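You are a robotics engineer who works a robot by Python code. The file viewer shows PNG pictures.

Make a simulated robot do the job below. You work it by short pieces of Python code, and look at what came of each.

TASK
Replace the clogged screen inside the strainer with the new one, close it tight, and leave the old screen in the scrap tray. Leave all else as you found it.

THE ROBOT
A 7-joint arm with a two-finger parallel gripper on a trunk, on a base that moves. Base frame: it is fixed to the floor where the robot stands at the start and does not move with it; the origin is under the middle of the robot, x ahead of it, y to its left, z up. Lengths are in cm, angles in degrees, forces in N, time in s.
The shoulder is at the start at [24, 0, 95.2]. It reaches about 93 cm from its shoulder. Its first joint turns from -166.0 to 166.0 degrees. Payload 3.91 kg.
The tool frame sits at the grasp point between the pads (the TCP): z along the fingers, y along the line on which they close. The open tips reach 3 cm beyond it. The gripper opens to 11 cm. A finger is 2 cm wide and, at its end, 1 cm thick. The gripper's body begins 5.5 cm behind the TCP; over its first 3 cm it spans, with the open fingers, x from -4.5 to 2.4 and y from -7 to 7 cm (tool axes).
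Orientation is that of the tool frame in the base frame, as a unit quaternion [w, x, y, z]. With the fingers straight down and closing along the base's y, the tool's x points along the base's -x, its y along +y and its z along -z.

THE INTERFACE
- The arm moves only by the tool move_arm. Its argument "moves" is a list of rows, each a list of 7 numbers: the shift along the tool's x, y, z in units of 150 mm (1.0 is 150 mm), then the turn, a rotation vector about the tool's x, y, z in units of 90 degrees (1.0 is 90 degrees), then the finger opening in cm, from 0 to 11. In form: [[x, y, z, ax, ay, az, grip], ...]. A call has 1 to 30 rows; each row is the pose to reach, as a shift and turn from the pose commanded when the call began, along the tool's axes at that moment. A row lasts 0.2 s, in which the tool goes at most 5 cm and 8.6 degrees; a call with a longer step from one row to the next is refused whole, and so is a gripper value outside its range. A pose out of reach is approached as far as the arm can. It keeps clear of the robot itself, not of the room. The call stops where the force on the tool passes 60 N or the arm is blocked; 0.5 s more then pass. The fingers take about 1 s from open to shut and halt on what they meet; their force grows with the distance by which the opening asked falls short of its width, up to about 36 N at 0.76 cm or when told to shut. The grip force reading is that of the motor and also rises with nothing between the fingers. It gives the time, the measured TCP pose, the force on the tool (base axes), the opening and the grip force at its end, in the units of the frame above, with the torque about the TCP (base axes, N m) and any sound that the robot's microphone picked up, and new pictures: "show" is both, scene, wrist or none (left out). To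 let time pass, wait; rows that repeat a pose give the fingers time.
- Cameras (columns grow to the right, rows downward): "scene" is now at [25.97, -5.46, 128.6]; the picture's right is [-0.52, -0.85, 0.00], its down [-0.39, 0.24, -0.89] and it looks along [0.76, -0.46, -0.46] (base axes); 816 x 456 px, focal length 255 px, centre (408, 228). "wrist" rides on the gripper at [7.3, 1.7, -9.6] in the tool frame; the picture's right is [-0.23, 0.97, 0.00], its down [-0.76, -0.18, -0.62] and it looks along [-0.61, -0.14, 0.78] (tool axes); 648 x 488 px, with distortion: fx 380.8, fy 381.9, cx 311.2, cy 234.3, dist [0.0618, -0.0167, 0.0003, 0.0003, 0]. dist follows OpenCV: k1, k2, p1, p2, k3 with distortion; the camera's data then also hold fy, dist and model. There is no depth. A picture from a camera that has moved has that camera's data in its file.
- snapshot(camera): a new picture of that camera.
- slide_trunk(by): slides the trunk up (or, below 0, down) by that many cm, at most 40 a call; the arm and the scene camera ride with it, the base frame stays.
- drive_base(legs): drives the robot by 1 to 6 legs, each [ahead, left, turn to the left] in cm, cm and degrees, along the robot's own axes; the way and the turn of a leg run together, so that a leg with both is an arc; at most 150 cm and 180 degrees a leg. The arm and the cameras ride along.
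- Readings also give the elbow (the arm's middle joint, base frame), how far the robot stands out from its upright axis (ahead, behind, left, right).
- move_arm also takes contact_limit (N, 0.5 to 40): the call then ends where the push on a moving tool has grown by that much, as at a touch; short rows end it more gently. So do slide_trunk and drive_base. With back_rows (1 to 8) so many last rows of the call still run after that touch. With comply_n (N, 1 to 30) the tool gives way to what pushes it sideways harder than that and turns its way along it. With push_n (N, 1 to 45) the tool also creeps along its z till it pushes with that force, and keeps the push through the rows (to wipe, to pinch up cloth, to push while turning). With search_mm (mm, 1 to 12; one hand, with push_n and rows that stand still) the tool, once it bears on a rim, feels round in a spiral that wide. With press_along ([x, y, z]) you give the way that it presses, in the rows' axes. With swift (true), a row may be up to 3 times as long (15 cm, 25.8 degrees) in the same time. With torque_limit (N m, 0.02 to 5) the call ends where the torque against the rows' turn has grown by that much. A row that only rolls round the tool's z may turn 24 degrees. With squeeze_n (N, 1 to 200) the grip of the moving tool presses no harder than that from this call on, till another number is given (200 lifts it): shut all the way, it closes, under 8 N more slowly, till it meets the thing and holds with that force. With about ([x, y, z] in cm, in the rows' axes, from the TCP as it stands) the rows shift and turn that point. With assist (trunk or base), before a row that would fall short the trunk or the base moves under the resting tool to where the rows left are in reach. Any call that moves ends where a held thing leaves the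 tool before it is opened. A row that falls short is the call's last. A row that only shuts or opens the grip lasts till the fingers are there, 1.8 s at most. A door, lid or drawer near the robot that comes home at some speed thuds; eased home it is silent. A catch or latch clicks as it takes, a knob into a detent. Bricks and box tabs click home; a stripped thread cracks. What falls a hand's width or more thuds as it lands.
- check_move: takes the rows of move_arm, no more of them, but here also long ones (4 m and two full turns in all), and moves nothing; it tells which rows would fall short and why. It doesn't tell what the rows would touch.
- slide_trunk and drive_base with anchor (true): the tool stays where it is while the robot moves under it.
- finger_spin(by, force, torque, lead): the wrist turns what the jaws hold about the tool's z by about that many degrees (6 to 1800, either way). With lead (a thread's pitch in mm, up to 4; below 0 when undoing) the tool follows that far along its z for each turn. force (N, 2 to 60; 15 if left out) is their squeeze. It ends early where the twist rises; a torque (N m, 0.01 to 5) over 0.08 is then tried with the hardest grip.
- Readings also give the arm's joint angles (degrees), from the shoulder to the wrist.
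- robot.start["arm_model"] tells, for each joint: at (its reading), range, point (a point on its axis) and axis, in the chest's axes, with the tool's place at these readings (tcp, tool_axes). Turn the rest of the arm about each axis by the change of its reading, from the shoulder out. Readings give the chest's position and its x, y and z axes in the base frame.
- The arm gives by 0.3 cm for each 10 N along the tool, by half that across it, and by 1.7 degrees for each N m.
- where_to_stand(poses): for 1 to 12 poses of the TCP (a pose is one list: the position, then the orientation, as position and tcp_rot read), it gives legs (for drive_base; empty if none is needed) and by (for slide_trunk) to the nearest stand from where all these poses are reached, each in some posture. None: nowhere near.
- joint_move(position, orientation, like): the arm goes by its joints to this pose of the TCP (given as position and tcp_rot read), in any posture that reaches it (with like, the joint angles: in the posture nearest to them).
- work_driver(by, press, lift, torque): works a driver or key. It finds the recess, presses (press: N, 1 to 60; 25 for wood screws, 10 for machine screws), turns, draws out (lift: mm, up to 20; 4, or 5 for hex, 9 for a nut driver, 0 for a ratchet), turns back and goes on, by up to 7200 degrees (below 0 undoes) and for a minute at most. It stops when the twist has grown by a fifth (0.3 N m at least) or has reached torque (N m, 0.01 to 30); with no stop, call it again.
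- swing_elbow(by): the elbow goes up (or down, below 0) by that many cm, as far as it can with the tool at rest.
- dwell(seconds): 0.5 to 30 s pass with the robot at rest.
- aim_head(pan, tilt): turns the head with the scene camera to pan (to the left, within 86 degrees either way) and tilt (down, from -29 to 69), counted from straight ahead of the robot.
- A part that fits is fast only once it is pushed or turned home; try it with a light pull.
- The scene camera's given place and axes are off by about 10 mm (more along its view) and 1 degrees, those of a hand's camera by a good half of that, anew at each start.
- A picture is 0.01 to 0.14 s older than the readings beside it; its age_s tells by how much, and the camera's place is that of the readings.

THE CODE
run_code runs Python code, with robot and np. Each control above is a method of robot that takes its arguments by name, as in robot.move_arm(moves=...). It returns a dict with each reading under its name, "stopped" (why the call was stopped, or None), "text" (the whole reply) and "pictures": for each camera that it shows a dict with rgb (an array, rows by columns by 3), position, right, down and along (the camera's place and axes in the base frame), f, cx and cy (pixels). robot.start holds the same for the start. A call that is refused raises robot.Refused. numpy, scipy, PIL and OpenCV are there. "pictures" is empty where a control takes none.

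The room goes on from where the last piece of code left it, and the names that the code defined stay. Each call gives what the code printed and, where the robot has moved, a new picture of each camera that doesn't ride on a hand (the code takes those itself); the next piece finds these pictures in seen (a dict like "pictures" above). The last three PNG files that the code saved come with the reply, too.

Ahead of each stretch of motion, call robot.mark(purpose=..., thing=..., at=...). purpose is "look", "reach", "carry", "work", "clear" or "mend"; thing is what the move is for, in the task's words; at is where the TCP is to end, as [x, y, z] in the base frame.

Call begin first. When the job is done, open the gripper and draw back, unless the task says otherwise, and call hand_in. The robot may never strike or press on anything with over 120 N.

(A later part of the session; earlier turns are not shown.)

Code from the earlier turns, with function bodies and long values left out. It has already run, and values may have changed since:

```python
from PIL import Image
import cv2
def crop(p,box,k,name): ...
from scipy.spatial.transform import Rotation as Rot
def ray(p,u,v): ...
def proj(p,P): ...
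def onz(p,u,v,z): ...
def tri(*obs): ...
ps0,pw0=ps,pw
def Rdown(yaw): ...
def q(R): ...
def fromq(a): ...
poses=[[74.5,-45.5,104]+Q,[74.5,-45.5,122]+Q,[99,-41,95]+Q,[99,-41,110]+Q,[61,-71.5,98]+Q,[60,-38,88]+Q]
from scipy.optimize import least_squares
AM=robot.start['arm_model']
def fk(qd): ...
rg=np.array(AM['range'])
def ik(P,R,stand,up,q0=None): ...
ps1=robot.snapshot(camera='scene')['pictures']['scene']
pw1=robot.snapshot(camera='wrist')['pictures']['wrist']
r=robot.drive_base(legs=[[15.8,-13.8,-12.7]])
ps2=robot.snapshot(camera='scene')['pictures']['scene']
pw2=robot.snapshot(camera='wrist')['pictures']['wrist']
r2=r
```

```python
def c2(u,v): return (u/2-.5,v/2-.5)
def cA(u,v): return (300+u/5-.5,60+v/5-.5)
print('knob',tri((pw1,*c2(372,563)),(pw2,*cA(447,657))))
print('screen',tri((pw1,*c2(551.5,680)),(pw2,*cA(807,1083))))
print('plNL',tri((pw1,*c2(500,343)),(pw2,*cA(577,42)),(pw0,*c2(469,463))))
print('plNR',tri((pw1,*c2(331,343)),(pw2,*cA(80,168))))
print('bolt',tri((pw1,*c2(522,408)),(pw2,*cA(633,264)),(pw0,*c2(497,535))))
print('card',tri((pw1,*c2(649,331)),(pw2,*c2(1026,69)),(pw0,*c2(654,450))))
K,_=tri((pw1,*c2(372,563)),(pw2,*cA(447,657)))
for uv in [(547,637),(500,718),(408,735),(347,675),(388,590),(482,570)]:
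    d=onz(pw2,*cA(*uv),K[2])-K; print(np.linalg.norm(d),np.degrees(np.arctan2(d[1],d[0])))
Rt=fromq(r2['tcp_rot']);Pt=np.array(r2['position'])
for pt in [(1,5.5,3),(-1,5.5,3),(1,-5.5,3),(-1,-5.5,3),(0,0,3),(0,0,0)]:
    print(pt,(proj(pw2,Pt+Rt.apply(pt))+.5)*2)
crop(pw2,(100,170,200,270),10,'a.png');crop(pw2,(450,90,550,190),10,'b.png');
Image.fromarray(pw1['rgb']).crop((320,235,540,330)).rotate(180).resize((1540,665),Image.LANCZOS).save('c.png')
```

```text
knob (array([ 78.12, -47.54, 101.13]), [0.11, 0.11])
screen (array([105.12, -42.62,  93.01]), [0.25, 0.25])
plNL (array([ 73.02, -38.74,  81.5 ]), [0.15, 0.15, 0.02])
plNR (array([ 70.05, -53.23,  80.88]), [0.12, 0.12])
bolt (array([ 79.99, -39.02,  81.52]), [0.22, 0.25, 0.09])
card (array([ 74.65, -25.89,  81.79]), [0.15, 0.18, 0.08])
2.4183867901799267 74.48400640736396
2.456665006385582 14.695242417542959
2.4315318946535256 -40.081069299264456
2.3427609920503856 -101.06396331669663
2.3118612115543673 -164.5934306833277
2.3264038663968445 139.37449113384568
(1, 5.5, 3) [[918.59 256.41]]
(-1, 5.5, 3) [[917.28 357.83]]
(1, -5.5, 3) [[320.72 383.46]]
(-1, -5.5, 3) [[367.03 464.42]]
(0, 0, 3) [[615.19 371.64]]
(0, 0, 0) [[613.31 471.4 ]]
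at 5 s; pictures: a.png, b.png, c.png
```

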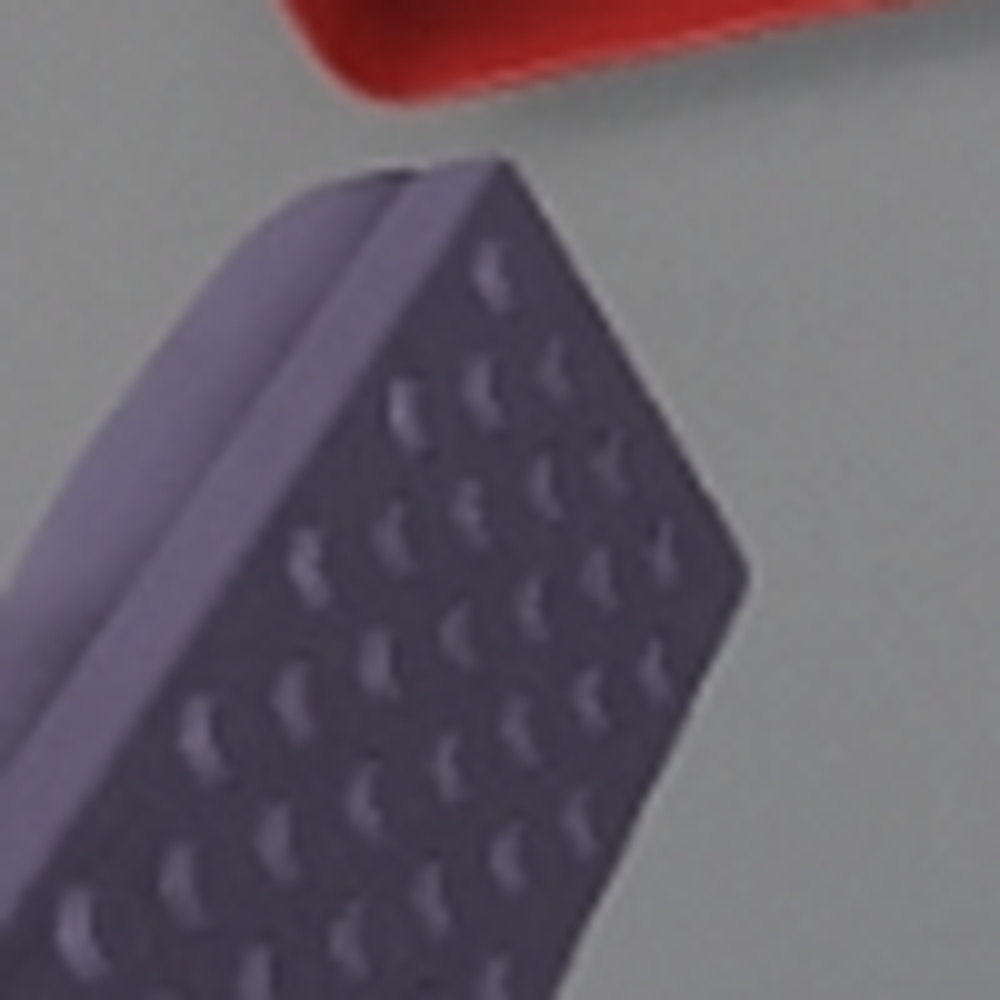

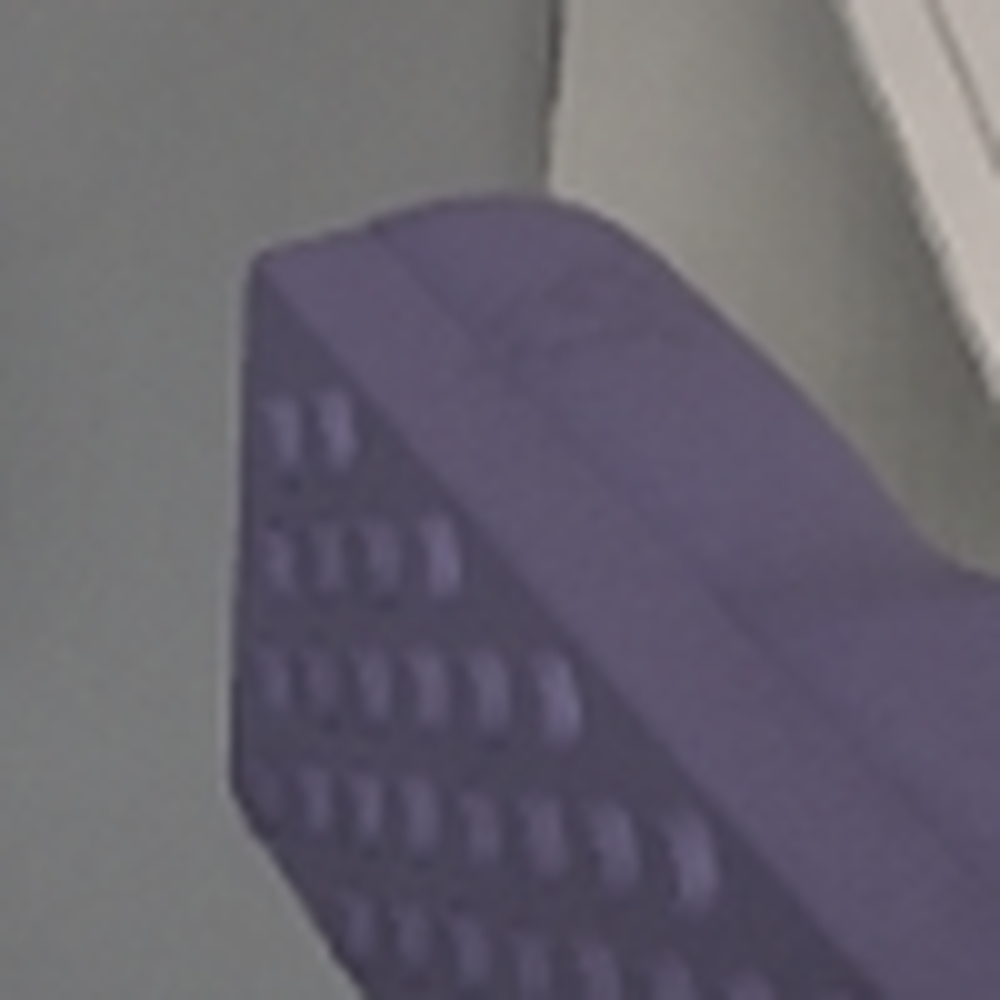

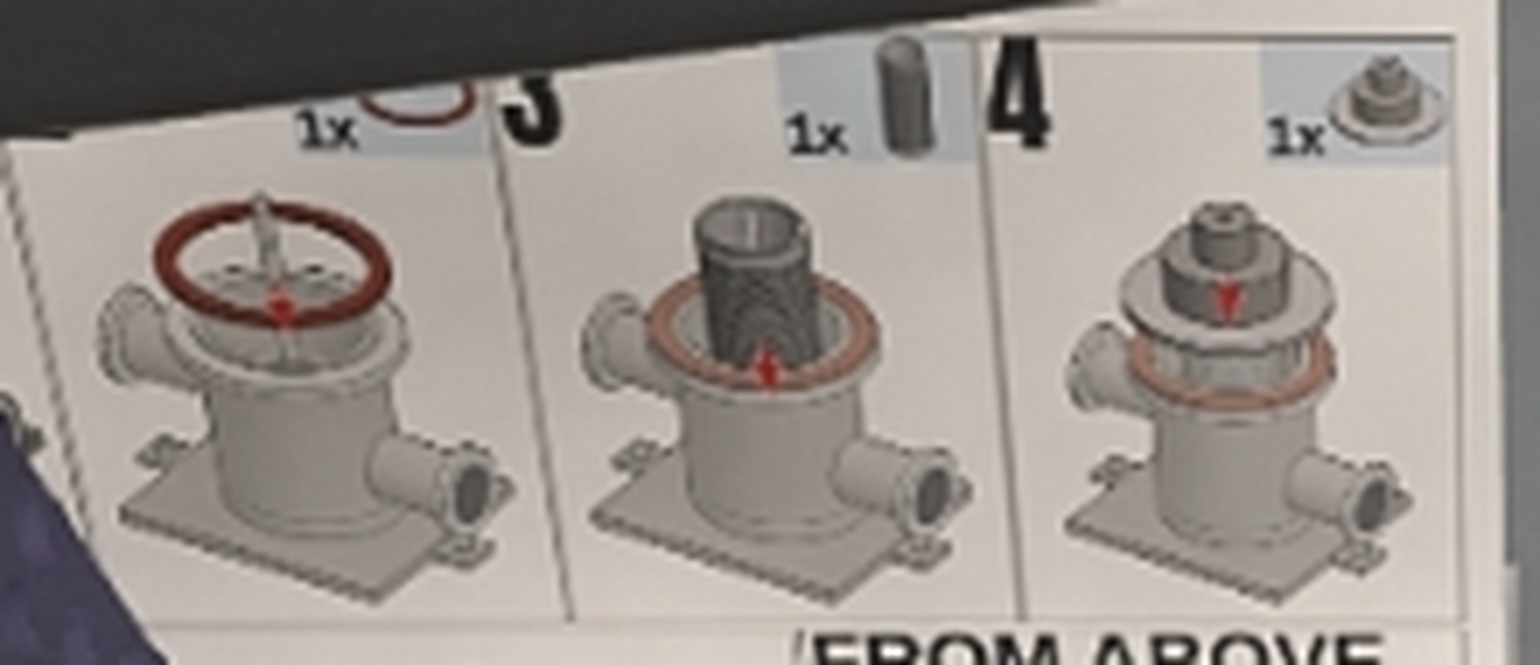

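```python
from scipy.ndimage import map_coordinates, gaussian_filter
def corr(p,x):
    B=np.stack([p['right'],p['down'],p['along']],1)
    U,_,Vt=np.linalg.svd(B);B=U@Vt
    B2=B@Rot.from_rotvec(np.radians(x[3:6])).as_matrix()
    o=dict(p);o['position']=p['position']+B@x[:3];o['right'],o['down'],o['along']=B2.T
    return o
def edgepts(p,a,b,n=12,w=4,t0=.08,t1=.92):
    a=np.array(a,float);b=np.array(b,float);d=(b-a)/np.linalg.norm(b-a);nn=np.array([-d[1],d[0]])
    im=p['rgb'].astype(float);s=np.arange(-w,w+.01,.1);out=[]
    for t in np.linspace(t0,t1,n):
        c=a+t*(b-a);g=0
        for ch in range(3):
            pr=np.mean([map_coordinates(im[...,ch],[(c+k*d)[1]+s*nn[1],(c+k*d)[0]+s*nn[0]],order=1) for k in (-1.5,-.5,.5,1.5)],0)
            g=g+gaussian_filter(pr,7,order=1,mode='nearest')**2
        out.append(c+s[np.argmax(g)]*nn)
    return np.array(out)
# finger pad edges (far edge, tip edge, near edge)
FE=[]
for sy,tipn,tipf,basen,basef in [(-1,(149.8,185),(174.7,227.3),c2(50,760),c2(215,738)),(1,(474.7,115.3),(472.5,168.5),c2(1255,593),c2(1128,611))]:
    FE.append((sy,'far',edgepts(pw2,tipf,basef,w=3),10.99))
    FE.append((sy,'tip',edgepts(pw2,tipn,tipf,w=3,n=8,t0=.15,t1=.85),10.99))
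    FE.append((sy,'near',edgepts(pw2,tipn,basen,w=3),10.99))
im=cv2.resize(pw2['rgb'],None,fx=2,fy=2,interpolation=cv2.INTER_CUBIC)
for e in FE:
    for u,v in e[2]: cv2.circle(im,(int(round(u*2+.5)),int(round(v*2+.5))),2,(255,255,0),-1)
Image.fromarray(im).save('a.png')
def toolcam(p,r):
    R=fromq(r['tcp_rot']).inv();o=dict(p);o['position']=R.apply(p['position']-np.array(r['position']))
    for k in('right','down','along'):o[k]=R.apply(p[k])
    return o
TC=toolcam(pw2,r2);print({k:TC[k] for k in('position','right','down','along')})
def cB(u,v): return (280+u/8-.5,275+v/8-.5)
def cS(u,v): return (390+u/5-.5,185+v/5-.5)
OBS={'knob':[(pw1,*c2(372,563)),(pw2,*cA(447,657)),(ps2,*cB(654,287)),(ps0,*cS(262,104))],
'screen':[(pw1,*c2(551.5,680)),(pw2,*cA(807,1083)),(ps2,*cB(155,139))],
'plNL':[(pw1,*c2(500,343)),(pw2,*cA(577,42)),(pw0,*c2(469,463)),(ps2,*cB(575,1015)),(ps0,*cS(187,474))],
'plNR':[(pw1,*c2(331,343)),(pw2,*cA(80,168)),(ps2,*cB(997,768)),(ps0,*cS(402,428))],
'bolt':[(pw1,*c2(522,408)),(pw2,*cA(633,264)),(pw0,*c2(497,535)),(ps2,*cB(457,847))],
'card':[(pw1,*c2(649,331)),(pw2,*c2(1026,69)),(pw0,*c2(654,450)),(ps0,180+1022/5-.5,170+618/5-.5),(ps2,*c2(591,886)),(ps1,*c2(774,673))]}
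def fing_res(xw,hw,tz):
    c=corr(TC,xw);res=[]
    for sy,kind,pts,gap in FE:
        for u,v in pts:
            o,d=ray(c,u,v);y=sy*gap/2
            if kind=='tip': P0=np.array([0,y,tz]);L=np.array([1.,0,0])
            else: P0=np.array([hw if kind=='near' else -hw,y,0]);L=np.array([0,0,1.])
            n=np.cross(P0-o,L);n/=np.linalg.norm(n);res.append(381*(n@d)/(1.5 if kind=='near' else 1.0))
    return res
def bundle(verbose=True):
    names=list(OBS);X0=np.concatenate([tri(*OBS[n])[0] for n in names])
    def f(x):
        xw,xs=x[:6],x[6:12];res=list(xw/np.array([.5,.5,.8,.6,.6,.6]))+list(xs/np.array([1,1,1.5,1,1,1]))+[(x[12]-1)/.05,(x[13]-3)/.1]
        res+=fing_res(xw,x[12],x[13])
        for i,n in enumerate(names):
            for p,u,v in OBS[n]:
                res+=list((proj(corr(p,xw if 'dist' in p else xs),x[14+3*i:17+3*i])[0]-[u,v])/.6)
        return np.array(res)
    s=least_squares(f,np.r_[np.zeros(12),1,3,X0],loss='soft_l1')
    sd=np.sqrt(np.diag(np.linalg.inv(s.jac.T@s.jac)))
    PT={n:s.x[14+3*i:17+3*i] for i,n in enumerate(names)}
    if verbose:
        print('w',s.x[:6],sd[:6]);print('s',s.x[6:12],'finger',s.x[12:14],'rms',np.sqrt(np.mean(s.fun**2)))
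        for i,n in enumerate(names): print(n,PT[n],sd[14+3*i:17+3*i],[np.round(proj(corr(p,s.x[:6] if 'dist' in p else s.x[6:12]),PT[n])[0]-[u,v],1).tolist() for p,u,v in OBS[n]])
        print(np.round(fing_res(s.x[:6],*s.x[12:14]),1))
    return s.x[:6],s.x[6:12],PT
XW,XS,PT=bundle()
```

```text
{'position': array([ 7.3 ,  1.89, -9.39]), 'right': array([-0.23,  0.97,  0.  ]), 'down': array([-0.76, -0.18, -0.62]), 'along': array([-0.61, -0.14,  0.78])}
w [ 0.02  0.06  1.07 -0.46 -0.3  -0.08] [0.05 0.08 0.08 0.24 0.2  0.1 ]
s [-1.42  0.4  -0.48 -0.2   0.22  1.02] finger [0.96 2.99] rms 0.46019505480090545
knob [ 79.11 -48.17 100.48] [0.21 0.15 0.23] [[0.0, -0.0], [-0.0, 0.1], [-0.2, 0.1], [0.3, -0.0]]
screen [106.26 -43.36  92.49] [0.47 0.25 0.38] [[0.0, 0.7], [-0.2, -0.3], [-0.2, 0.2]]
plNL [ 74.17 -39.47  80.68] [0.27 0.18 0.21] [[-0.0, 0.5], [0.1, 0.0], [-0.6, -0.1], [-0.0, 0.4], [-0.6, 0.3]]
plNR [ 71.13 -54.03  80.11] [0.27 0.19 0.31] [[0.1, 0.0], [-0.1, -0.0], [-0.2, -0.0], [0.1, -0.1]]
bolt [ 81.24 -39.75  80.69] [0.29 0.2  0.24] [[0.0, 1.0], [-0.1, -0.3], [0.1, -0.1], [0.2, 0.1]]
card [ 75.98 -26.48  80.54] [0.28 0.18 0.2 ] [[0.3, 0.1], [-0.0, -0.0], [0.2, -0.8], [0.1, -0.2], [-0.1, -0.4], [0.7, -0.2]]
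[ 0.3  0.3  0.2  0.2  0.3  0.2  0.1 -0.1 -0.1 -0.1  0.  -0.1 -0.  -0.1
 -0.1 -0.1 -0.1 -0.1 -0.2 -0.1  0.2  0.2  0.1  0.1  0.   0.  -0.1 -0.1
 -0.1 -0.1 -0.3 -0.4 -0.2 -0.1 -0.2  0.   0.1  0.1  0.2  0.3  0.3  0.4
  0.4  0.5 -0.2 -0.2 -0.2 -0.  -0.  -0.2 -0.1 -0.1 -0.3 -0.2 -0.1 -1.3
  0.   0.2 -1.4  0.3  0.4  0.3 -1.1  0.3]
at 5 s; pictures: a.png
```

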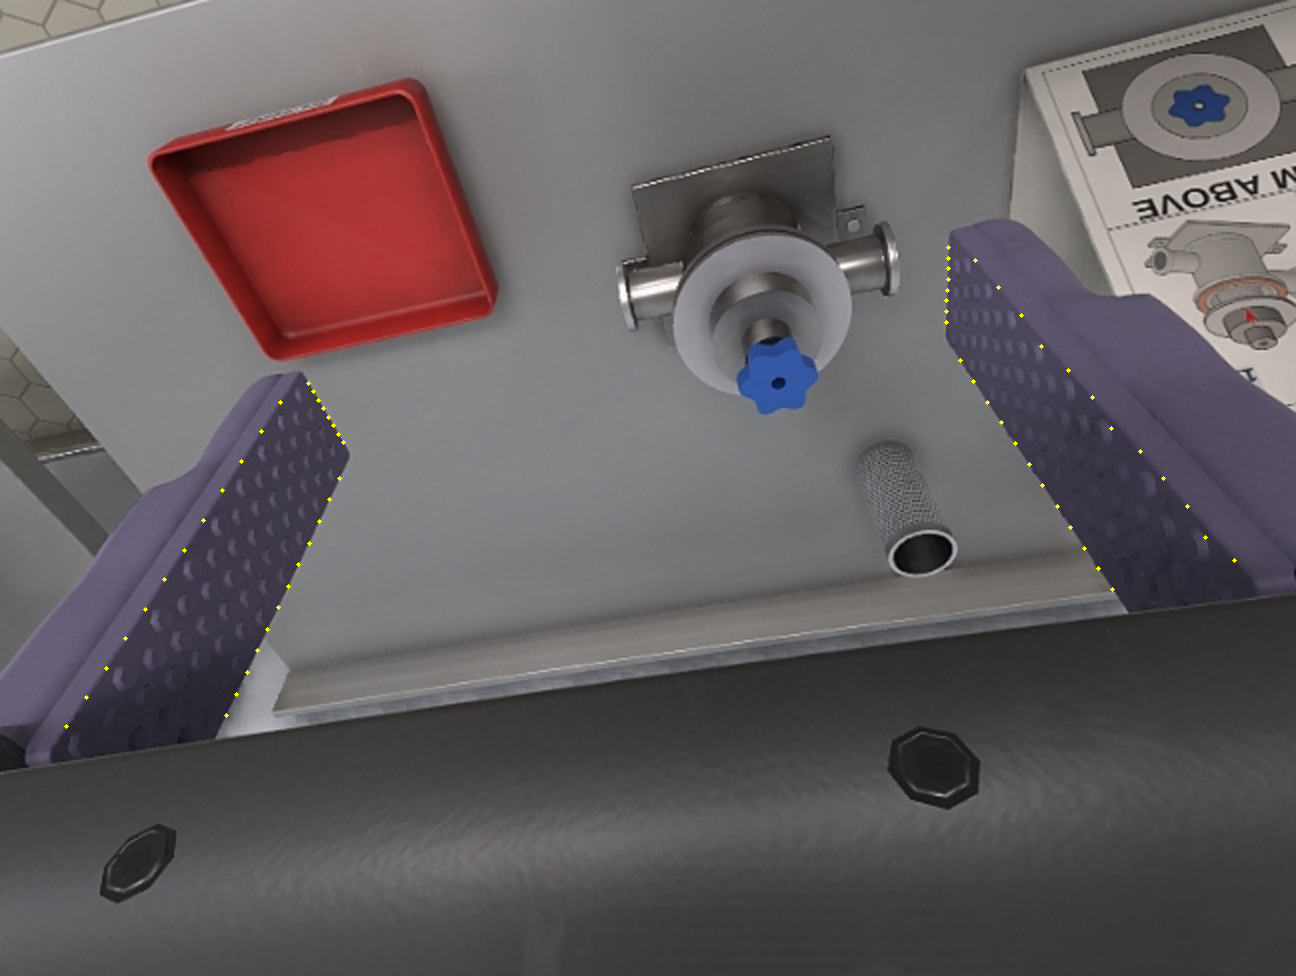

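```python
def W(p): return corr(p,XW if 'dist' in p else XS)
nb=np.array([np.cos(np.radians(-12.8)),np.sin(np.radians(-12.8)),0]);lb=np.array([-nb[1],nb[0],0])
def nl(P): return np.array([P@nb,P@lb,P[2]])
for uv in [(0,115),(640,120),(1290,101)]:
    P=onz(W(pw1),*c2(*uv),80);print(P,nl(P))
print('robot',nl(np.array([14.76,-14.88,0])),'knob',nl(PT['knob']),'screen',nl(PT['screen']),'card',nl(PT['card']))
P,e=tri((W(ps1),*c2(742,481)),(W(ps2),*c2(511,615)),(W(ps0),*c2(732,374)));print('card top',P,nl(P),e)
for a,b in [((150,160),(1035,671)),((410,88),(938,738)),((491,314),(863,655)),((274,361),(955,604))]:
    P,e=tri((W(pw2),*c2(*a)),(W(ps2),*c2(*b)));print('tray',P,nl(P),e)
for d,l in ((5,0),(6,0),(6,-4),(7,-4)):
    s=np.array([14.5,-15,0])+d*nb+l*lb
    for P in [(106.3,-43.4,93),(106.3,-43.4,104),(79.1,-48.2,120),(79.1,-48.2,101),(66,-38,85)]:
        print(d,l,P,*ik(P,Rdown(-12.8),(s[0],s[1],-13),17))
print(toolcam(pw0,robot.start)['position'])
```

```text
[ 49.31 -68.19  80.  ] [ 63.19 -55.57  80.  ]
[ 59.42 -23.68  80.  ] [63.19 -9.92 80.  ]
[69.17 20.48 80.  ] [62.91 35.3  80.  ]
robot [ 17.69 -11.24   0.  ] knob [ 87.81 -29.45 100.48] screen [113.23 -18.74  92.49] card [79.96 -8.98 80.54]
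card top [ 90.79 -29.96 106.24] [ 95.17  -9.1  106.24] [0.16, 0.09, 0.07]
tray [ 53.9  -83.37  83.17] [ 71.03 -69.36  83.17] [0.0, 0.0]
tray [ 57.73 -63.63  84.76] [ 70.39 -49.26  84.76] [0.03, 0.03]
tray [ 74.63 -68.93  81.8 ] [ 88.05 -50.68  81.8 ] [0.18, 0.18]
tray [ 70.17 -87.93  82.28] [ 87.91 -70.2   82.28] [0.23, 0.23]
5 0 (106.3, -43.4, 93) [-22.    92.69  92.59  55.58  86.32  89.38 146.29] 0.0004290690997142046
5 0 (106.3, -43.4, 104) [-19.99 100.6   87.9   50.62  83.08  98.3  148.46] 0.0005576990878804226
5 0 (79.1, -48.2, 120) [-30.16 110.79  64.64  96.94  64.63 110.77 103.56] 8.466548493481822e-05
5 0 (79.1, -48.2, 101) [-34.34  99.38  81.98 112.72  78.24  93.67 100.37] 0.00016453728098586964
5 0 (66, -38, 85) [-48.9   92.45 104.76 143.98 100.6   79.38  84.05] 0.0004321662901572838
6 0 (106.3, -43.4, 93) [-23.9   92.83  92.55  59.57  86.27  89.23 144.21] 0.00036792043266739983
6 0 (106.3, -43.4, 104) [-22.12 100.62  87.37  54.98  82.74  98.2  146.17] 0.00046610866661089774
6 0 (79.1, -48.2, 120) [-30.66 110.7   63.85  98.73  63.88 110.72 102.01] 8.054286309814912e-05
6 0 (79.1, -48.2, 101) [-34.77  99.41  81.65 114.54  77.97  93.58  98.96] 0.00016811533645993106
6 0 (66, -38, 85) [-48.87  92.4  105.09 145.52 101.19  79.53  82.43] 0.000443985170015491
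6 -4 (106.3, -43.4, 93) [-27.95  92.87  92.52  60.73  86.27  89.2  147.11] 0.00035847175986167116
6 -4 (106.3, -43.4, 104) [-26.23 100.57  87.11  56.23  82.75  98.22 149.01] 0.000447535343893435
6 -4 (79.1, -48.2, 120) [-36.16 108.76  61.27 101.47  63.97 112.46 104.37] 9.394918036053779e-05
6 -4 (79.1, -48.2, 101) [-41.07  98.6   80.6  117.38  78.02  94.28 102.33] 0.00018547756760170048
6 -4 (66, -38, 85) [-57.29  93.89 106.06 147.   100.91  78.18  89.55] 0.2815258155934328
7 -4 (106.3, -43.4, 93) [-29.74  93.    92.48  64.38  86.23  89.06 145.25] 0.00031673555179263454
7 -4 (106.3, -43.4, 104) [-28.18 100.57  86.6   60.12  82.46  98.15 147.  ] 0.00038606022034401194
7 -4 (79.1, -48.2, 120) [-36.61 108.56  60.41 103.21  63.18 112.52 102.81] 9.223079102542365e-05
7 -4 (79.1, -48.2, 101) [-41.57  98.57  80.21 119.2   77.73  94.25 100.97] 0.00018911969913770621
7 -4 (66, -38, 85) [-56.69  93.81 106.33 147.    99.86  78.43  89.17] 0.9435260301486205
[ 7.12  1.87 -9.54]
at 5 s; pictures: none, as the robot has not moved
```

```python
from scipy.spatial.transform import Slerp
robot.mark(purpose='reach',thing='strainer knob',at=[79.1,-48.2,107])
r=robot.drive_base(legs=[[6.5,0,0]]); print(r['text']); r3=r
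ps3=robot.snapshot(camera='scene')['pictures']['scene']; pw3=robot.snapshot(camera='wrist')['pictures']['wrist']
print(toolcam(pw3,r3)['position'])
CMD={'P':np.array(r['position'],float),'R':fromq(r['tcp_rot']),'g':11.0}
def rows_for(poses):
    out=[]
    for P,R,g in poses:
        out.append([float(v) for v in np.r_[CMD['R'].inv().apply(np.array(P)-CMD['P'])/15,(CMD['R'].inv()*R).as_rotvec(degrees=True)/90,g]])
    return out
def path(wps,step=4.0,astep=8.0,ease=True):
    # wps: (P,R,g); polyline sampled evenly, eased at both ends
    P0,R0,g0=CMD['P'],CMD['R'],CMD['g'];segs=[]
    for P,R,g in wps:
        P=np.array(P,float);c=max(np.linalg.norm(P-P0)/step,np.degrees((R0.inv()*R).magnitude())/astep,1e-3)
        segs.append((P0,R0,P,R,g,c));P0,R0=P,R
    T=sum(s[5] for s in segs);n=int(np.ceil(T+(1 if ease and T>1 else 0)))
    w=np.ones(n)
    if ease and T>1: w[0]=w[-1]=.5
    ts=np.cumsum(w)/w.sum()*T;out=[]
    for t in ts:
        for i,(a,Ra,b,Rb,g,c) in enumerate(segs):
            if t<=c+1e-9 or i==len(segs)-1:
                f=min(t/c,1);out.append((a+f*(b-a),Ra*Rot.from_rotvec(f*(Ra.inv()*Rb).as_rotvec()),g));break
            t-=c
    return out
def yaw_of(R):
    y=R.apply([0,1,0]);return np.degrees(np.arctan2(-y[0],y[1]))
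def brief(r):
    R=fromq(r['tcp_rot'])
    print('t',r['time'],'P',r['position'],'yaw %.1f'%yaw_of(R),'tilt',np.degrees(R.apply([0,0,1])[:2]),'F',r['force'],'T',r['ft_torque'],'gap',r['finger_gap'],'gf',r['gripper_force'],'stopped',r['stopped'])
    print('   J',r['joint angles'],'elbow',r['elbow'],'chest z',r['chest position'][2])
    known=('time','position','tcp_rot','force:','ft_torque','finger_gap','gripper_force','joint angles','elbow','trunk travel','robot x','stands out','chest','head pan')
    for l in r['text'].splitlines():
        if not l.startswith(known): print('   >',l)
def run(poses,**kw):
    global last
    r=robot.move_arm(moves=rows_for(poses),**kw);last=r
    if r['stopped'] or 'push_n' in kw or 'comply_n' in kw:
        CMD.update(P=np.array(r['position'],float),R=fromq(r['tcp_rot']),g=poses[-1][2])
    else: CMD.update(P=np.array(poses[-1][0],float),R=poses[-1][1],g=poses[-1][2])
    brief(r);return r
def snap(c='wrist'): return robot.snapshot(camera=c)['pictures'][c]
pp=path([((79.1,-48.2,107),Rdown(-42.9),7.0)])
c=robot.check_move(moves=rows_for(pp));print(c['text'])
crop(pw3,(0,0,648,488),2,'a.png')
```

```text
time: 6.1
position: [65.06, -50.12, 130.69]
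tcp_rot: [-0.001, 0.112, 0.994, 0.001]
force: [-0.1, 0.0, 0.4]
ft_torque: [0.02, 0.03, 0.03]
finger_gap: 10.99
gripper_force: 0.0
joint angles: [-23.6, 123.4, 52.4, 98.2, 47.0, 115.2, 83.7]
elbow: [72.98, -19.65, 133.72]
trunk travel left (down, up): [-63.6, 4.6]
robot x, y, heading: [20.97, -16.32, -12.9]
stands out: [59.2, 34.0, 34.0, 34.0]
chest position: [34.26, -19.81, 111.95]
chest axes: [[0.9748, -0.2229, -0.0008], [0.2229, 0.9748, 0.0], [0.0008, -0.0002, 1.0]]
head pan, tilt: [-31.4, 27.1]
[ 7.24  1.93 -9.47]
every row is in reach
at 6 s; pictures: scene, a.png
```

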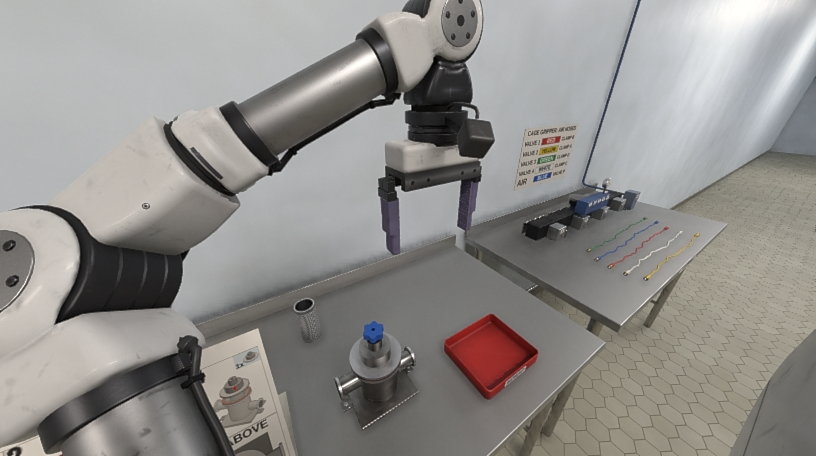

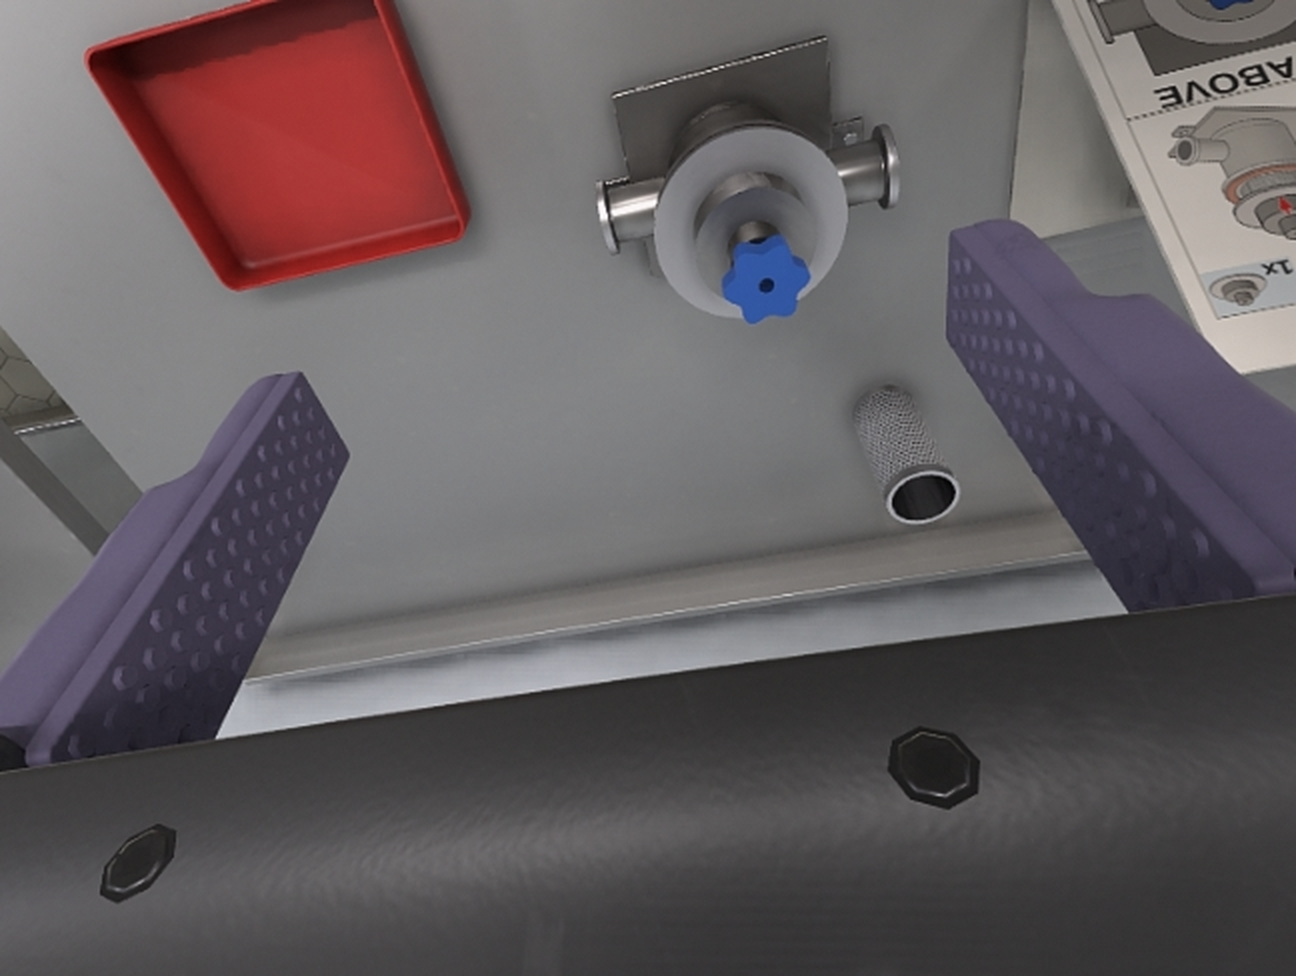

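```python
robot.mark(purpose='reach',thing='strainer knob',at=[79.1,-48.2,101.5])
r4=run(path([((78.6,-48.25,109),Rdown(-42.9),7.0),((79.1,-48.2,105.5),Rdown(-42.9),7.0)]))
pw4=snap();ps4=snap('scene')
print(toolcam(pw4,r4)['position'],(proj(W(pw4),PT['knob'])+.5)*2)
crop(pw4,(0,0,648,488),2,'a.png')
```

```text
t 8.4 P [79.25, -48.31, 105.76] yaw -42.9 tilt [ 0.13 -0.3 ] F [1.0, -1.1, 0.8] T [0.02, 0.0, 0.02] gap 7.02 gf 0.1 stopped None
   J [-34.5, 102.7, 76.7, 112.3, 73.3, 96.9, 129.7] elbow [77.73, -12.55, 120.97] chest z 112.0
   > joints allow a turn about the tool's z of: [40.0, -310.0]
[ 7.48  1.85 -9.5 ] [[618.22 290.69]]
at 8 s; pictures: scene, a.png
```

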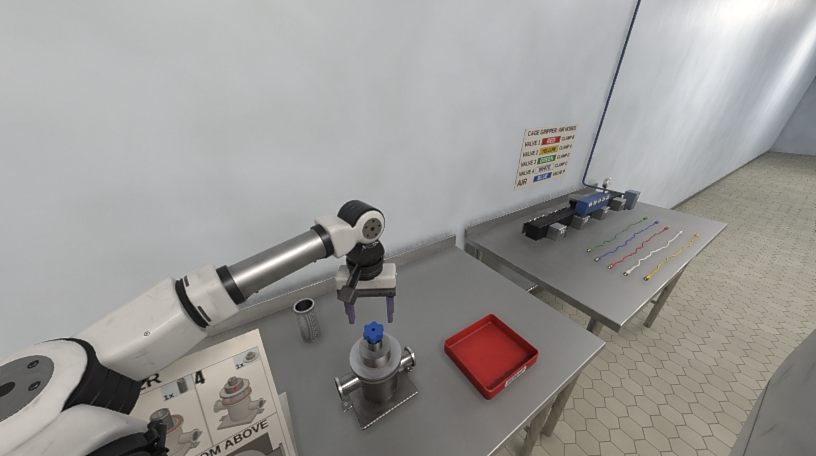

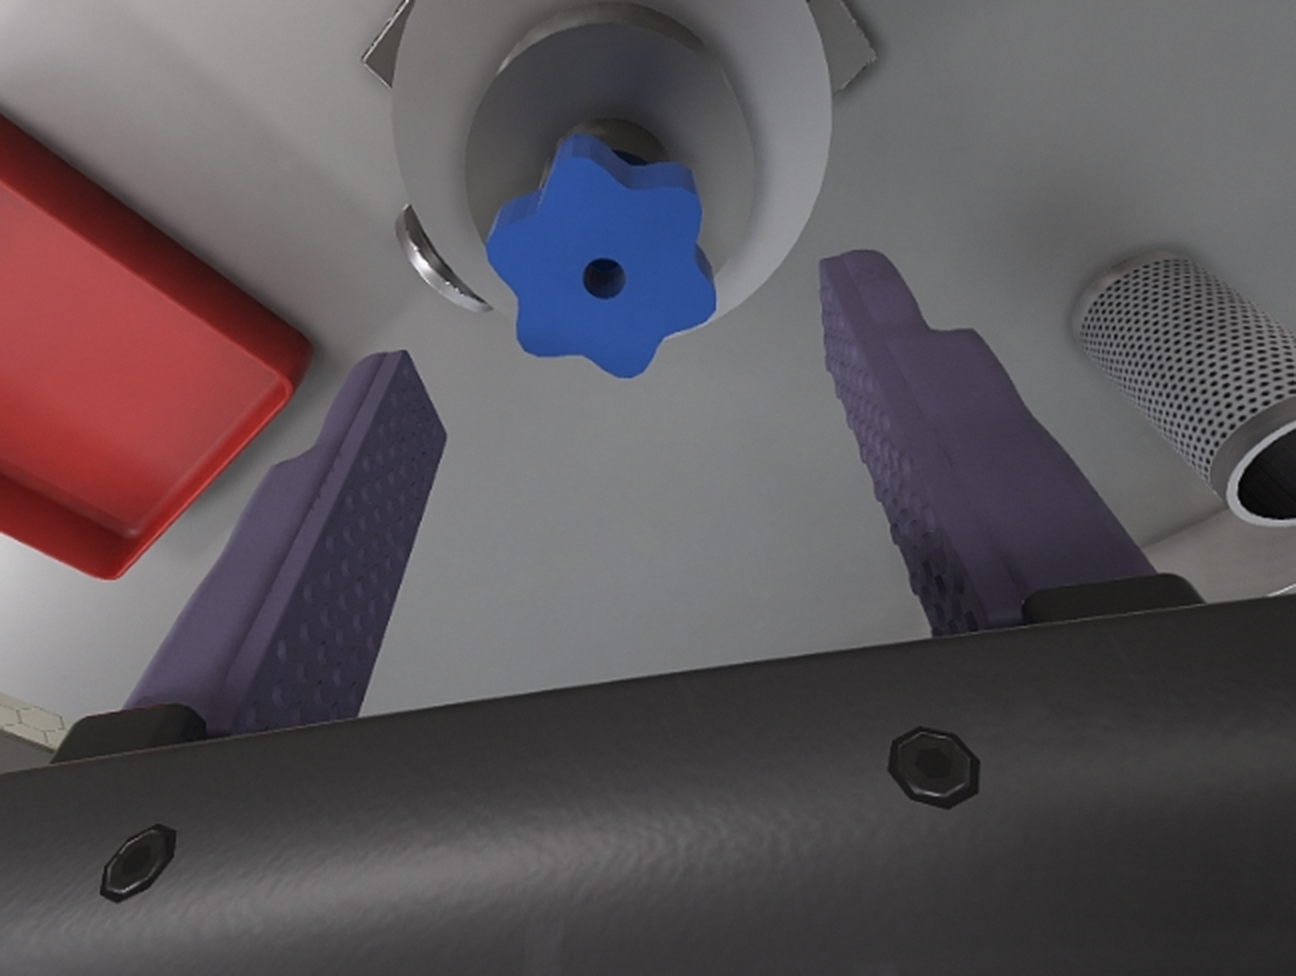

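```python
def blob(p,u,v,rad,ch=2):
    x0,y0=int(u-rad),int(v-rad);a=p['rgb'][y0:y0+2*rad+1,x0:x0+2*rad+1,ch].astype(np.float32)
    a=cv2.resize(a,None,fx=8,fy=8,interpolation=cv2.INTER_CUBIC);bg=np.median(np.r_[a[0],a[-1],a[:,0],a[:,-1]])
    m=(a<bg*.72).astype(np.uint8);cs,_=cv2.findContours(m,cv2.RETR_EXTERNAL,cv2.CHAIN_APPROX_NONE)
    e=cv2.fitEllipse(max(cs,key=len));return (x0+(e[0][0]+.5)/8-.5,y0+(e[0][1]+.5)/8-.5),np.array(e[1])/8
ko=[]
for p,uv,rad in [(pw1,c2(372,563),6),(pw2,cA(447,657),7),(pw3,c2(766,286),7),(pw4,c2(604,278),15)]:
    c,s=blob(p,*uv,rad);print(uv,c,s);ko.append((p,*c))
OBS['knob']=ko+OBS['knob'][2:4]
OBS['screen'].append((pw3,*c2(922,497)))
OBS['plNL'].append((pw3,*c2(827,37)));OBS['plNR'].append((pw3,*c2(613,96)))
tcs=np.array([toolcam(p,r)['position'] for p,r in[(pw0,robot.start),(pw2,r2),(pw3,r3),(pw4,r4)]]);TC['position']=tcs.mean(0);print(TC['position'])
for k in('right','down','along'):
    a=np.array([toolcam(p,r)[k] for p,r in[(pw0,robot.start),(pw2,r2),(pw3,r3),(pw4,r4)]]);print(np.round(a,4).tolist());TC[k]=a.mean(0)
def tcp_from_cam(p):
    B=np.stack([p['right'],p['down'],p['along']],1);Bt=np.stack([TC['right'],TC['down'],TC['along']],1)
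    R=Rot.from_matrix(B@Bt.T);return p['position']-R.apply(TC['position']),R
for p,r in[(pw0,robot.start),(pw2,r2),(pw3,r3),(pw4,r4)]:
    print(tcp_from_cam(p)[0],r['position'],np.array(r['chest position'])+np.array(r['chest axes']).T@fk(r['joint angles'])[0])
XW,XS,PT=bundle()
print(ps3['position'],ps4['position'])
crop(pw4,(190,0,430,200),5,'a.png')
```

```text
(185.5, 281.0) (185.60668849945068, 281.06800079345703) [3.57 5.66]
(388.9, 190.9) (388.82622146606445, 191.10198974609375) [5.62 7.19]
(382.5, 142.5) (382.838454246521, 142.2746820449829) [6.9  7.82]
(301.5, 138.5) (301.40066623687744, 138.7070770263672) [20.34 21.21]
[ 7.29  1.89 -9.48]
[[-0.2276, 0.9737, 0.0027], [-0.2284, 0.9735, 0.0015], [-0.2278, 0.9737, 0.0014], [-0.2257, 0.9742, -0.0007]]
[[-0.7613, -0.1762, -0.6241], [-0.7609, -0.1775, -0.6241], [-0.7611, -0.1772, -0.624], [-0.762, -0.177, -0.6228]]
[[-0.6072, -0.1442, 0.7813], [-0.6073, -0.1437, 0.7814], [-0.6074, -0.1433, 0.7815], [-0.6068, -0.14, 0.7824]]
[ 50.86 -22.69 113.81] [50.69, -22.66, 113.75] [ 50.76 -22.71 113.75]
[ 58.78 -48.57 130.75] [58.8, -48.57, 130.83] [ 58.72 -48.6  130.75]
[ 65.12 -50.09 130.69] [65.06, -50.12, 130.69] [ 64.97 -50.06 130.54]
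[ 79.1  -48.17 105.78] [79.25, -48.31, 105.76] [ 79.14 -48.17 105.7 ]
w [ 0.03  0.09  1.12  0.06 -0.39 -0.17] [0.02 0.07 0.08 0.12 0.09 0.07]
s [-1.43  0.43 -0.54 -0.46  0.37  0.81] finger [0.96 2.99] rms 0.5390899871538687
knob [ 78.7  -48.12 100.28] [0.04 0.06 0.18] [[-0.3, 0.1], [-0.2, -0.4], [0.4, -0.6], [0.1, 0.2], [-0.2, 0.1], [0.4, -0.0]]
screen [105.78 -43.33  91.99] [0.35 0.12 0.34] [[-0.0, 0.7], [-0.7, -0.6], [-0.0, 0.5], [0.4, 0.2]]
plNL [ 73.63 -39.4   80.64] [0.14 0.08 0.19] [[0.1, 0.9], [0.0, 0.1], [-0.9, -0.2], [-0.0, 0.3], [-0.6, 0.2], [0.0, -0.1]]
plNR [ 70.55 -53.89  80.11] [0.15 0.1  0.25] [[0.2, 0.2], [-0.1, -0.2], [-0.2, 0.0], [0.1, -0.1], [-0.2, 0.0]]
bolt [ 80.67 -39.67  80.58] [0.19 0.1  0.24] [[0.2, 1.3], [-0.1, -0.3], [-0.1, -0.1], [0.1, 0.1]]
card [ 75.4  -26.44  80.49] [0.16 0.08 0.21] [[0.5, 0.4], [-0.2, -0.2], [0.2, -1.1], [0.1, -0.3], [-0.1, -0.3], [0.5, -0.3]]
[-0.2 -0.1 -0.   0.1  0.2  0.2  0.1  0.1  0.1  0.3  0.4  0.4 -0.2 -0.2
 -0.2 -0.1 -0.1 -0.1 -0.2 -0.1 -0.3 -0.2 -0.2 -0.2 -0.1 -0.  -0.1  0.
  0.1  0.1  0.  -0.   0.3  0.2  0.1  0.3  0.3  0.2  0.2  0.3  0.3  0.2
  0.2  0.2 -0.3 -0.3 -0.2 -0.1 -0.1 -0.3 -0.2 -0.2  0.2  0.2  0.1 -1.1
  0.1  0.2 -1.4  0.2  0.3  0.1 -1.5 -0. ]
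[ 44.85 -27.81 145.55] [ 44.78 -27.79 145.61]
at 8 s; pictures: a.png
```

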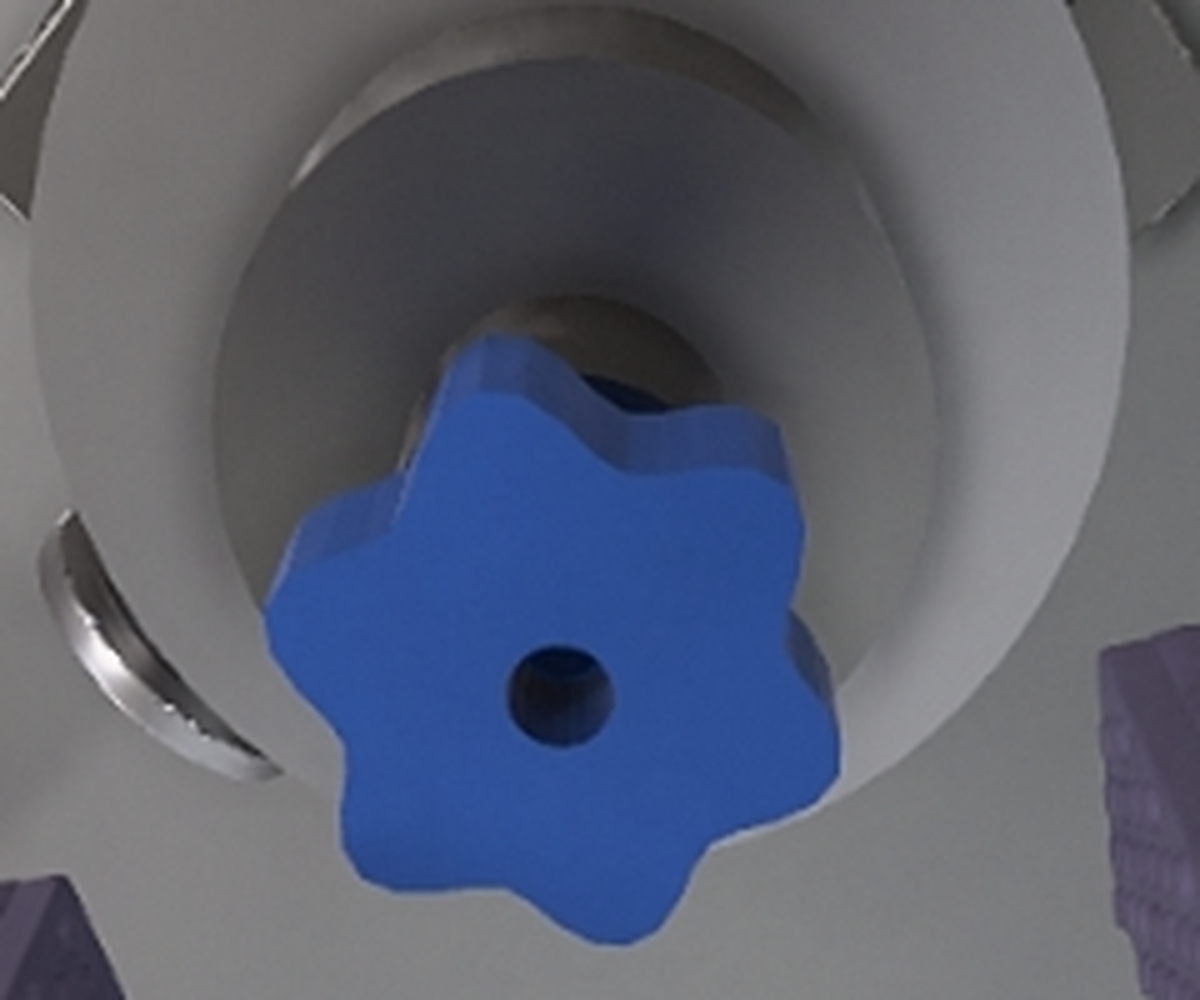

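```python
def cC(u,v): return (190+u/5-.5,v/5-.5)
K=PT['knob']
def fitcirc(obs,c0,r0,fixxy=False):
    def f(x):
        c=np.array([c0[0],c0[1]]) if fixxy else x[:2]
        return [np.linalg.norm(onz(W(p),u,v,x[2])[:2]-c)-x[3] for p,u,v in obs]+list(1e-4*(x[:2]-c0[:2]))
    s=least_squares(f,[c0[0],c0[1],c0[2],r0]);return s.x,np.std(s.fun)
dome=[(pw4,*cC(*a)) for a in [(570,57),(400,98),(293,188),(228,320),(213,420),(232,535),(740,95),(880,228),(938,400),(915,550),(860,660)]]+[(pw2,*cA(*a)) for a in [(425,428),(330,460),(282,560),(310,630),(557,540),(520,460)]]
fl=[(pw4,*cC(*a)) for a in [(85,0),(30,260),(70,495),(1072,0),(1130,270),(1070,540),(950,710),(840,795)]]+[(pw2,*cA(*a)) for a in [(410,289),(185,505),(250,645),(340,687),(630,470),(590,585),(570,335),(240,370)]]
for o,z,r_ in((dome,95,3.3),(fl,92,5.7)):
    print(fitcirc(o,np.array([K[0],K[1],z]),r_),fitcirc(o,np.array([K[0],K[1],z]),r_,True))
for uv in [(497,392),(790,492),(833,787),(625,944),(360,878),(267,612)]:
    d=onz(W(pw4),*cC(*uv),K[2])-K; print(np.linalg.norm(d),np.degrees(np.arctan2(d[1],d[0]))%60)
for z in(1,1.2,1.4,1.6):
    print(z,[np.linalg.norm((onz(W(pw4),*cC(*uv),K[2]-z)-K)[:2]) for uv in[(502,336),(773,422)]])
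def overlay(p,circs,box,k,name,pts=[]):
    im=np.array(Image.fromarray(p['rgb']).crop(box).resize(((box[2]-box[0])*k,(box[3]-box[1])*k),Image.LANCZOS))
    a=np.linspace(0,2*np.pi,48,endpoint=False)
    for (x,y,z,r_) in circs:
        uv=proj(W(p),np.stack([x+r_*np.cos(a),y+r_*np.sin(a),z+0*a],1))
        for u,v in uv: cv2.circle(im,(int((u+.5-box[0])*k),int((v+.5-box[1])*k)),1,(255,255,0),-1)
    for P in pts:
        u,v=proj(W(p),P)[0];cv2.circle(im,(int((u+.5-box[0])*k),int((v+.5-box[1])*k)),3,(0,255,0),-1)
    Image.fromarray(im).save(name)
cs=[(K[0],K[1],z,r_) for z,r_ in[(100.3,2.3),(99,2.3),(97.8,1.5),(95,1.5),(95,3.4),(92,3.4),(92,5.9)]]
overlay(pw1,cs,(150,160,275,300),8,'a.png');overlay(ps0,[],(405,195,480,285),12,'b.png',[(K[0],K[1],z) for z in range(80,102,2)])
```

```text
(array([ 78.7 , -48.09,  95.3 ,   3.53]), np.float64(0.03809720341057087)) (array([ 78.7 , -48.12,  95.27,   3.53]), np.float64(0.04147117779341964))
(array([ 78.67, -48.07,  92.6 ,   5.92]), np.float64(0.04183147141012146)) (array([ 78.7 , -48.12,  92.53,   5.94]), np.float64(0.04853459148765715))
2.3260308862122154 14.126896568668712
2.3412203590406997 16.886273122982615
2.341832934802564 14.680052445166622
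2.3269248601377974 16.954217289176512
2.3689293664619107 17.413361576757495
2.3355007142840174 17.118439673002484
1 [np.float64(2.4229483422757565), np.float64(2.413411834739296)]
1.2 [np.float64(2.371201433585169), np.float64(2.378121228048749)]
1.4 [np.float64(2.319656356089061), np.float64(2.3440850349484506)]
1.6 [np.float64(2.268326868963322), np.float64(2.3113586721621595)]
at 8 s; pictures: a.png, b.png
```

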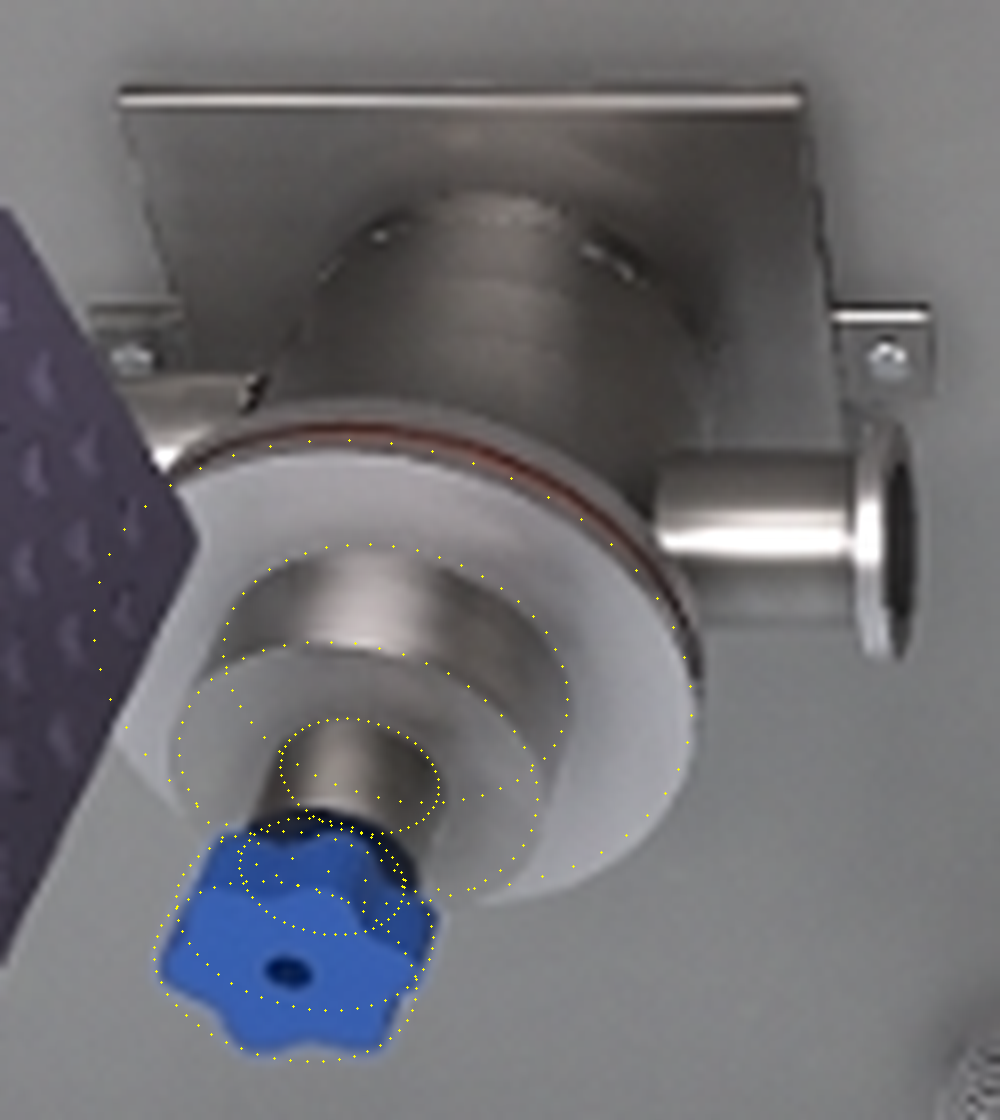

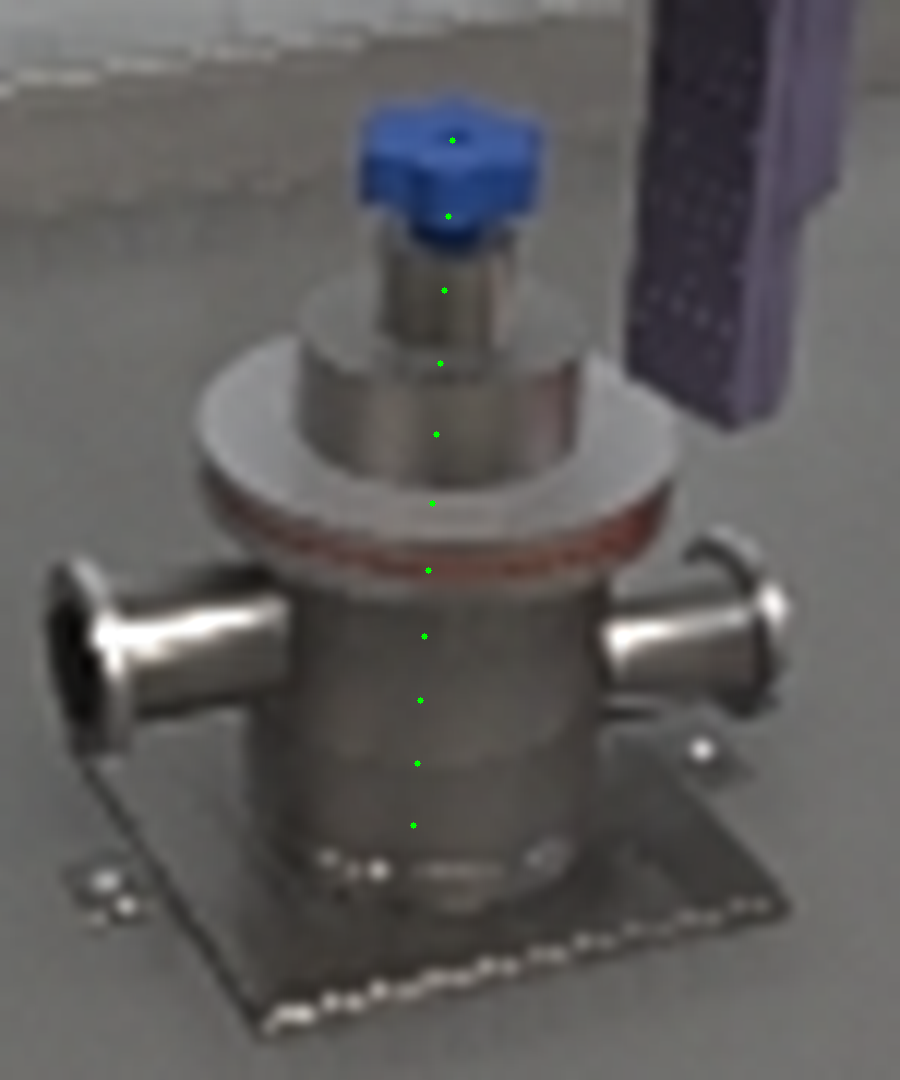

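```python
Pc,Rc=tcp_from_cam(pw4);print(yaw_of(Rc),np.degrees(Rc.apply([0,0,1])[:2]))
CMD['P']=np.array([79.11,-48.18,105.75])
AX=np.array([78.7,-48.11])
robot.mark(purpose='reach',thing='strainer knob',at=[*AX,101.2])
Rk=Rdown(-43.8)
pp=path([((*AX,101.2),Rk,5.6)],step=2.0)
pp+=[(pp[-1][0],Rk,0.0)]
r5=run(pp);pw5=snap();print(tcp_from_cam(pw5)[0])
crop(pw5,(0,0,648,488),2,'a.png')
```

```text
-42.82149923458831 [ 0.18 -0.18]
t 11.0 P [78.9, -48.16, 101.01] yaw -43.9 tilt [ 0.13 -0.3 ] F [-1.5, -2.8, -0.6] T [0.0, 0.0, 0.04] gap 4.36 gf 36.0 stopped None
   J [-35.0, 99.2, 81.3, 115.6, 78.0, 93.4, 129.3] elbow [78.5, -12.24, 118.57] chest z 111.99
   > joints allow a turn about the tool's z of: [40.0, -310.0]
[ 78.82 -48.17 101.08]
at 11 s; pictures: scene, a.png
```

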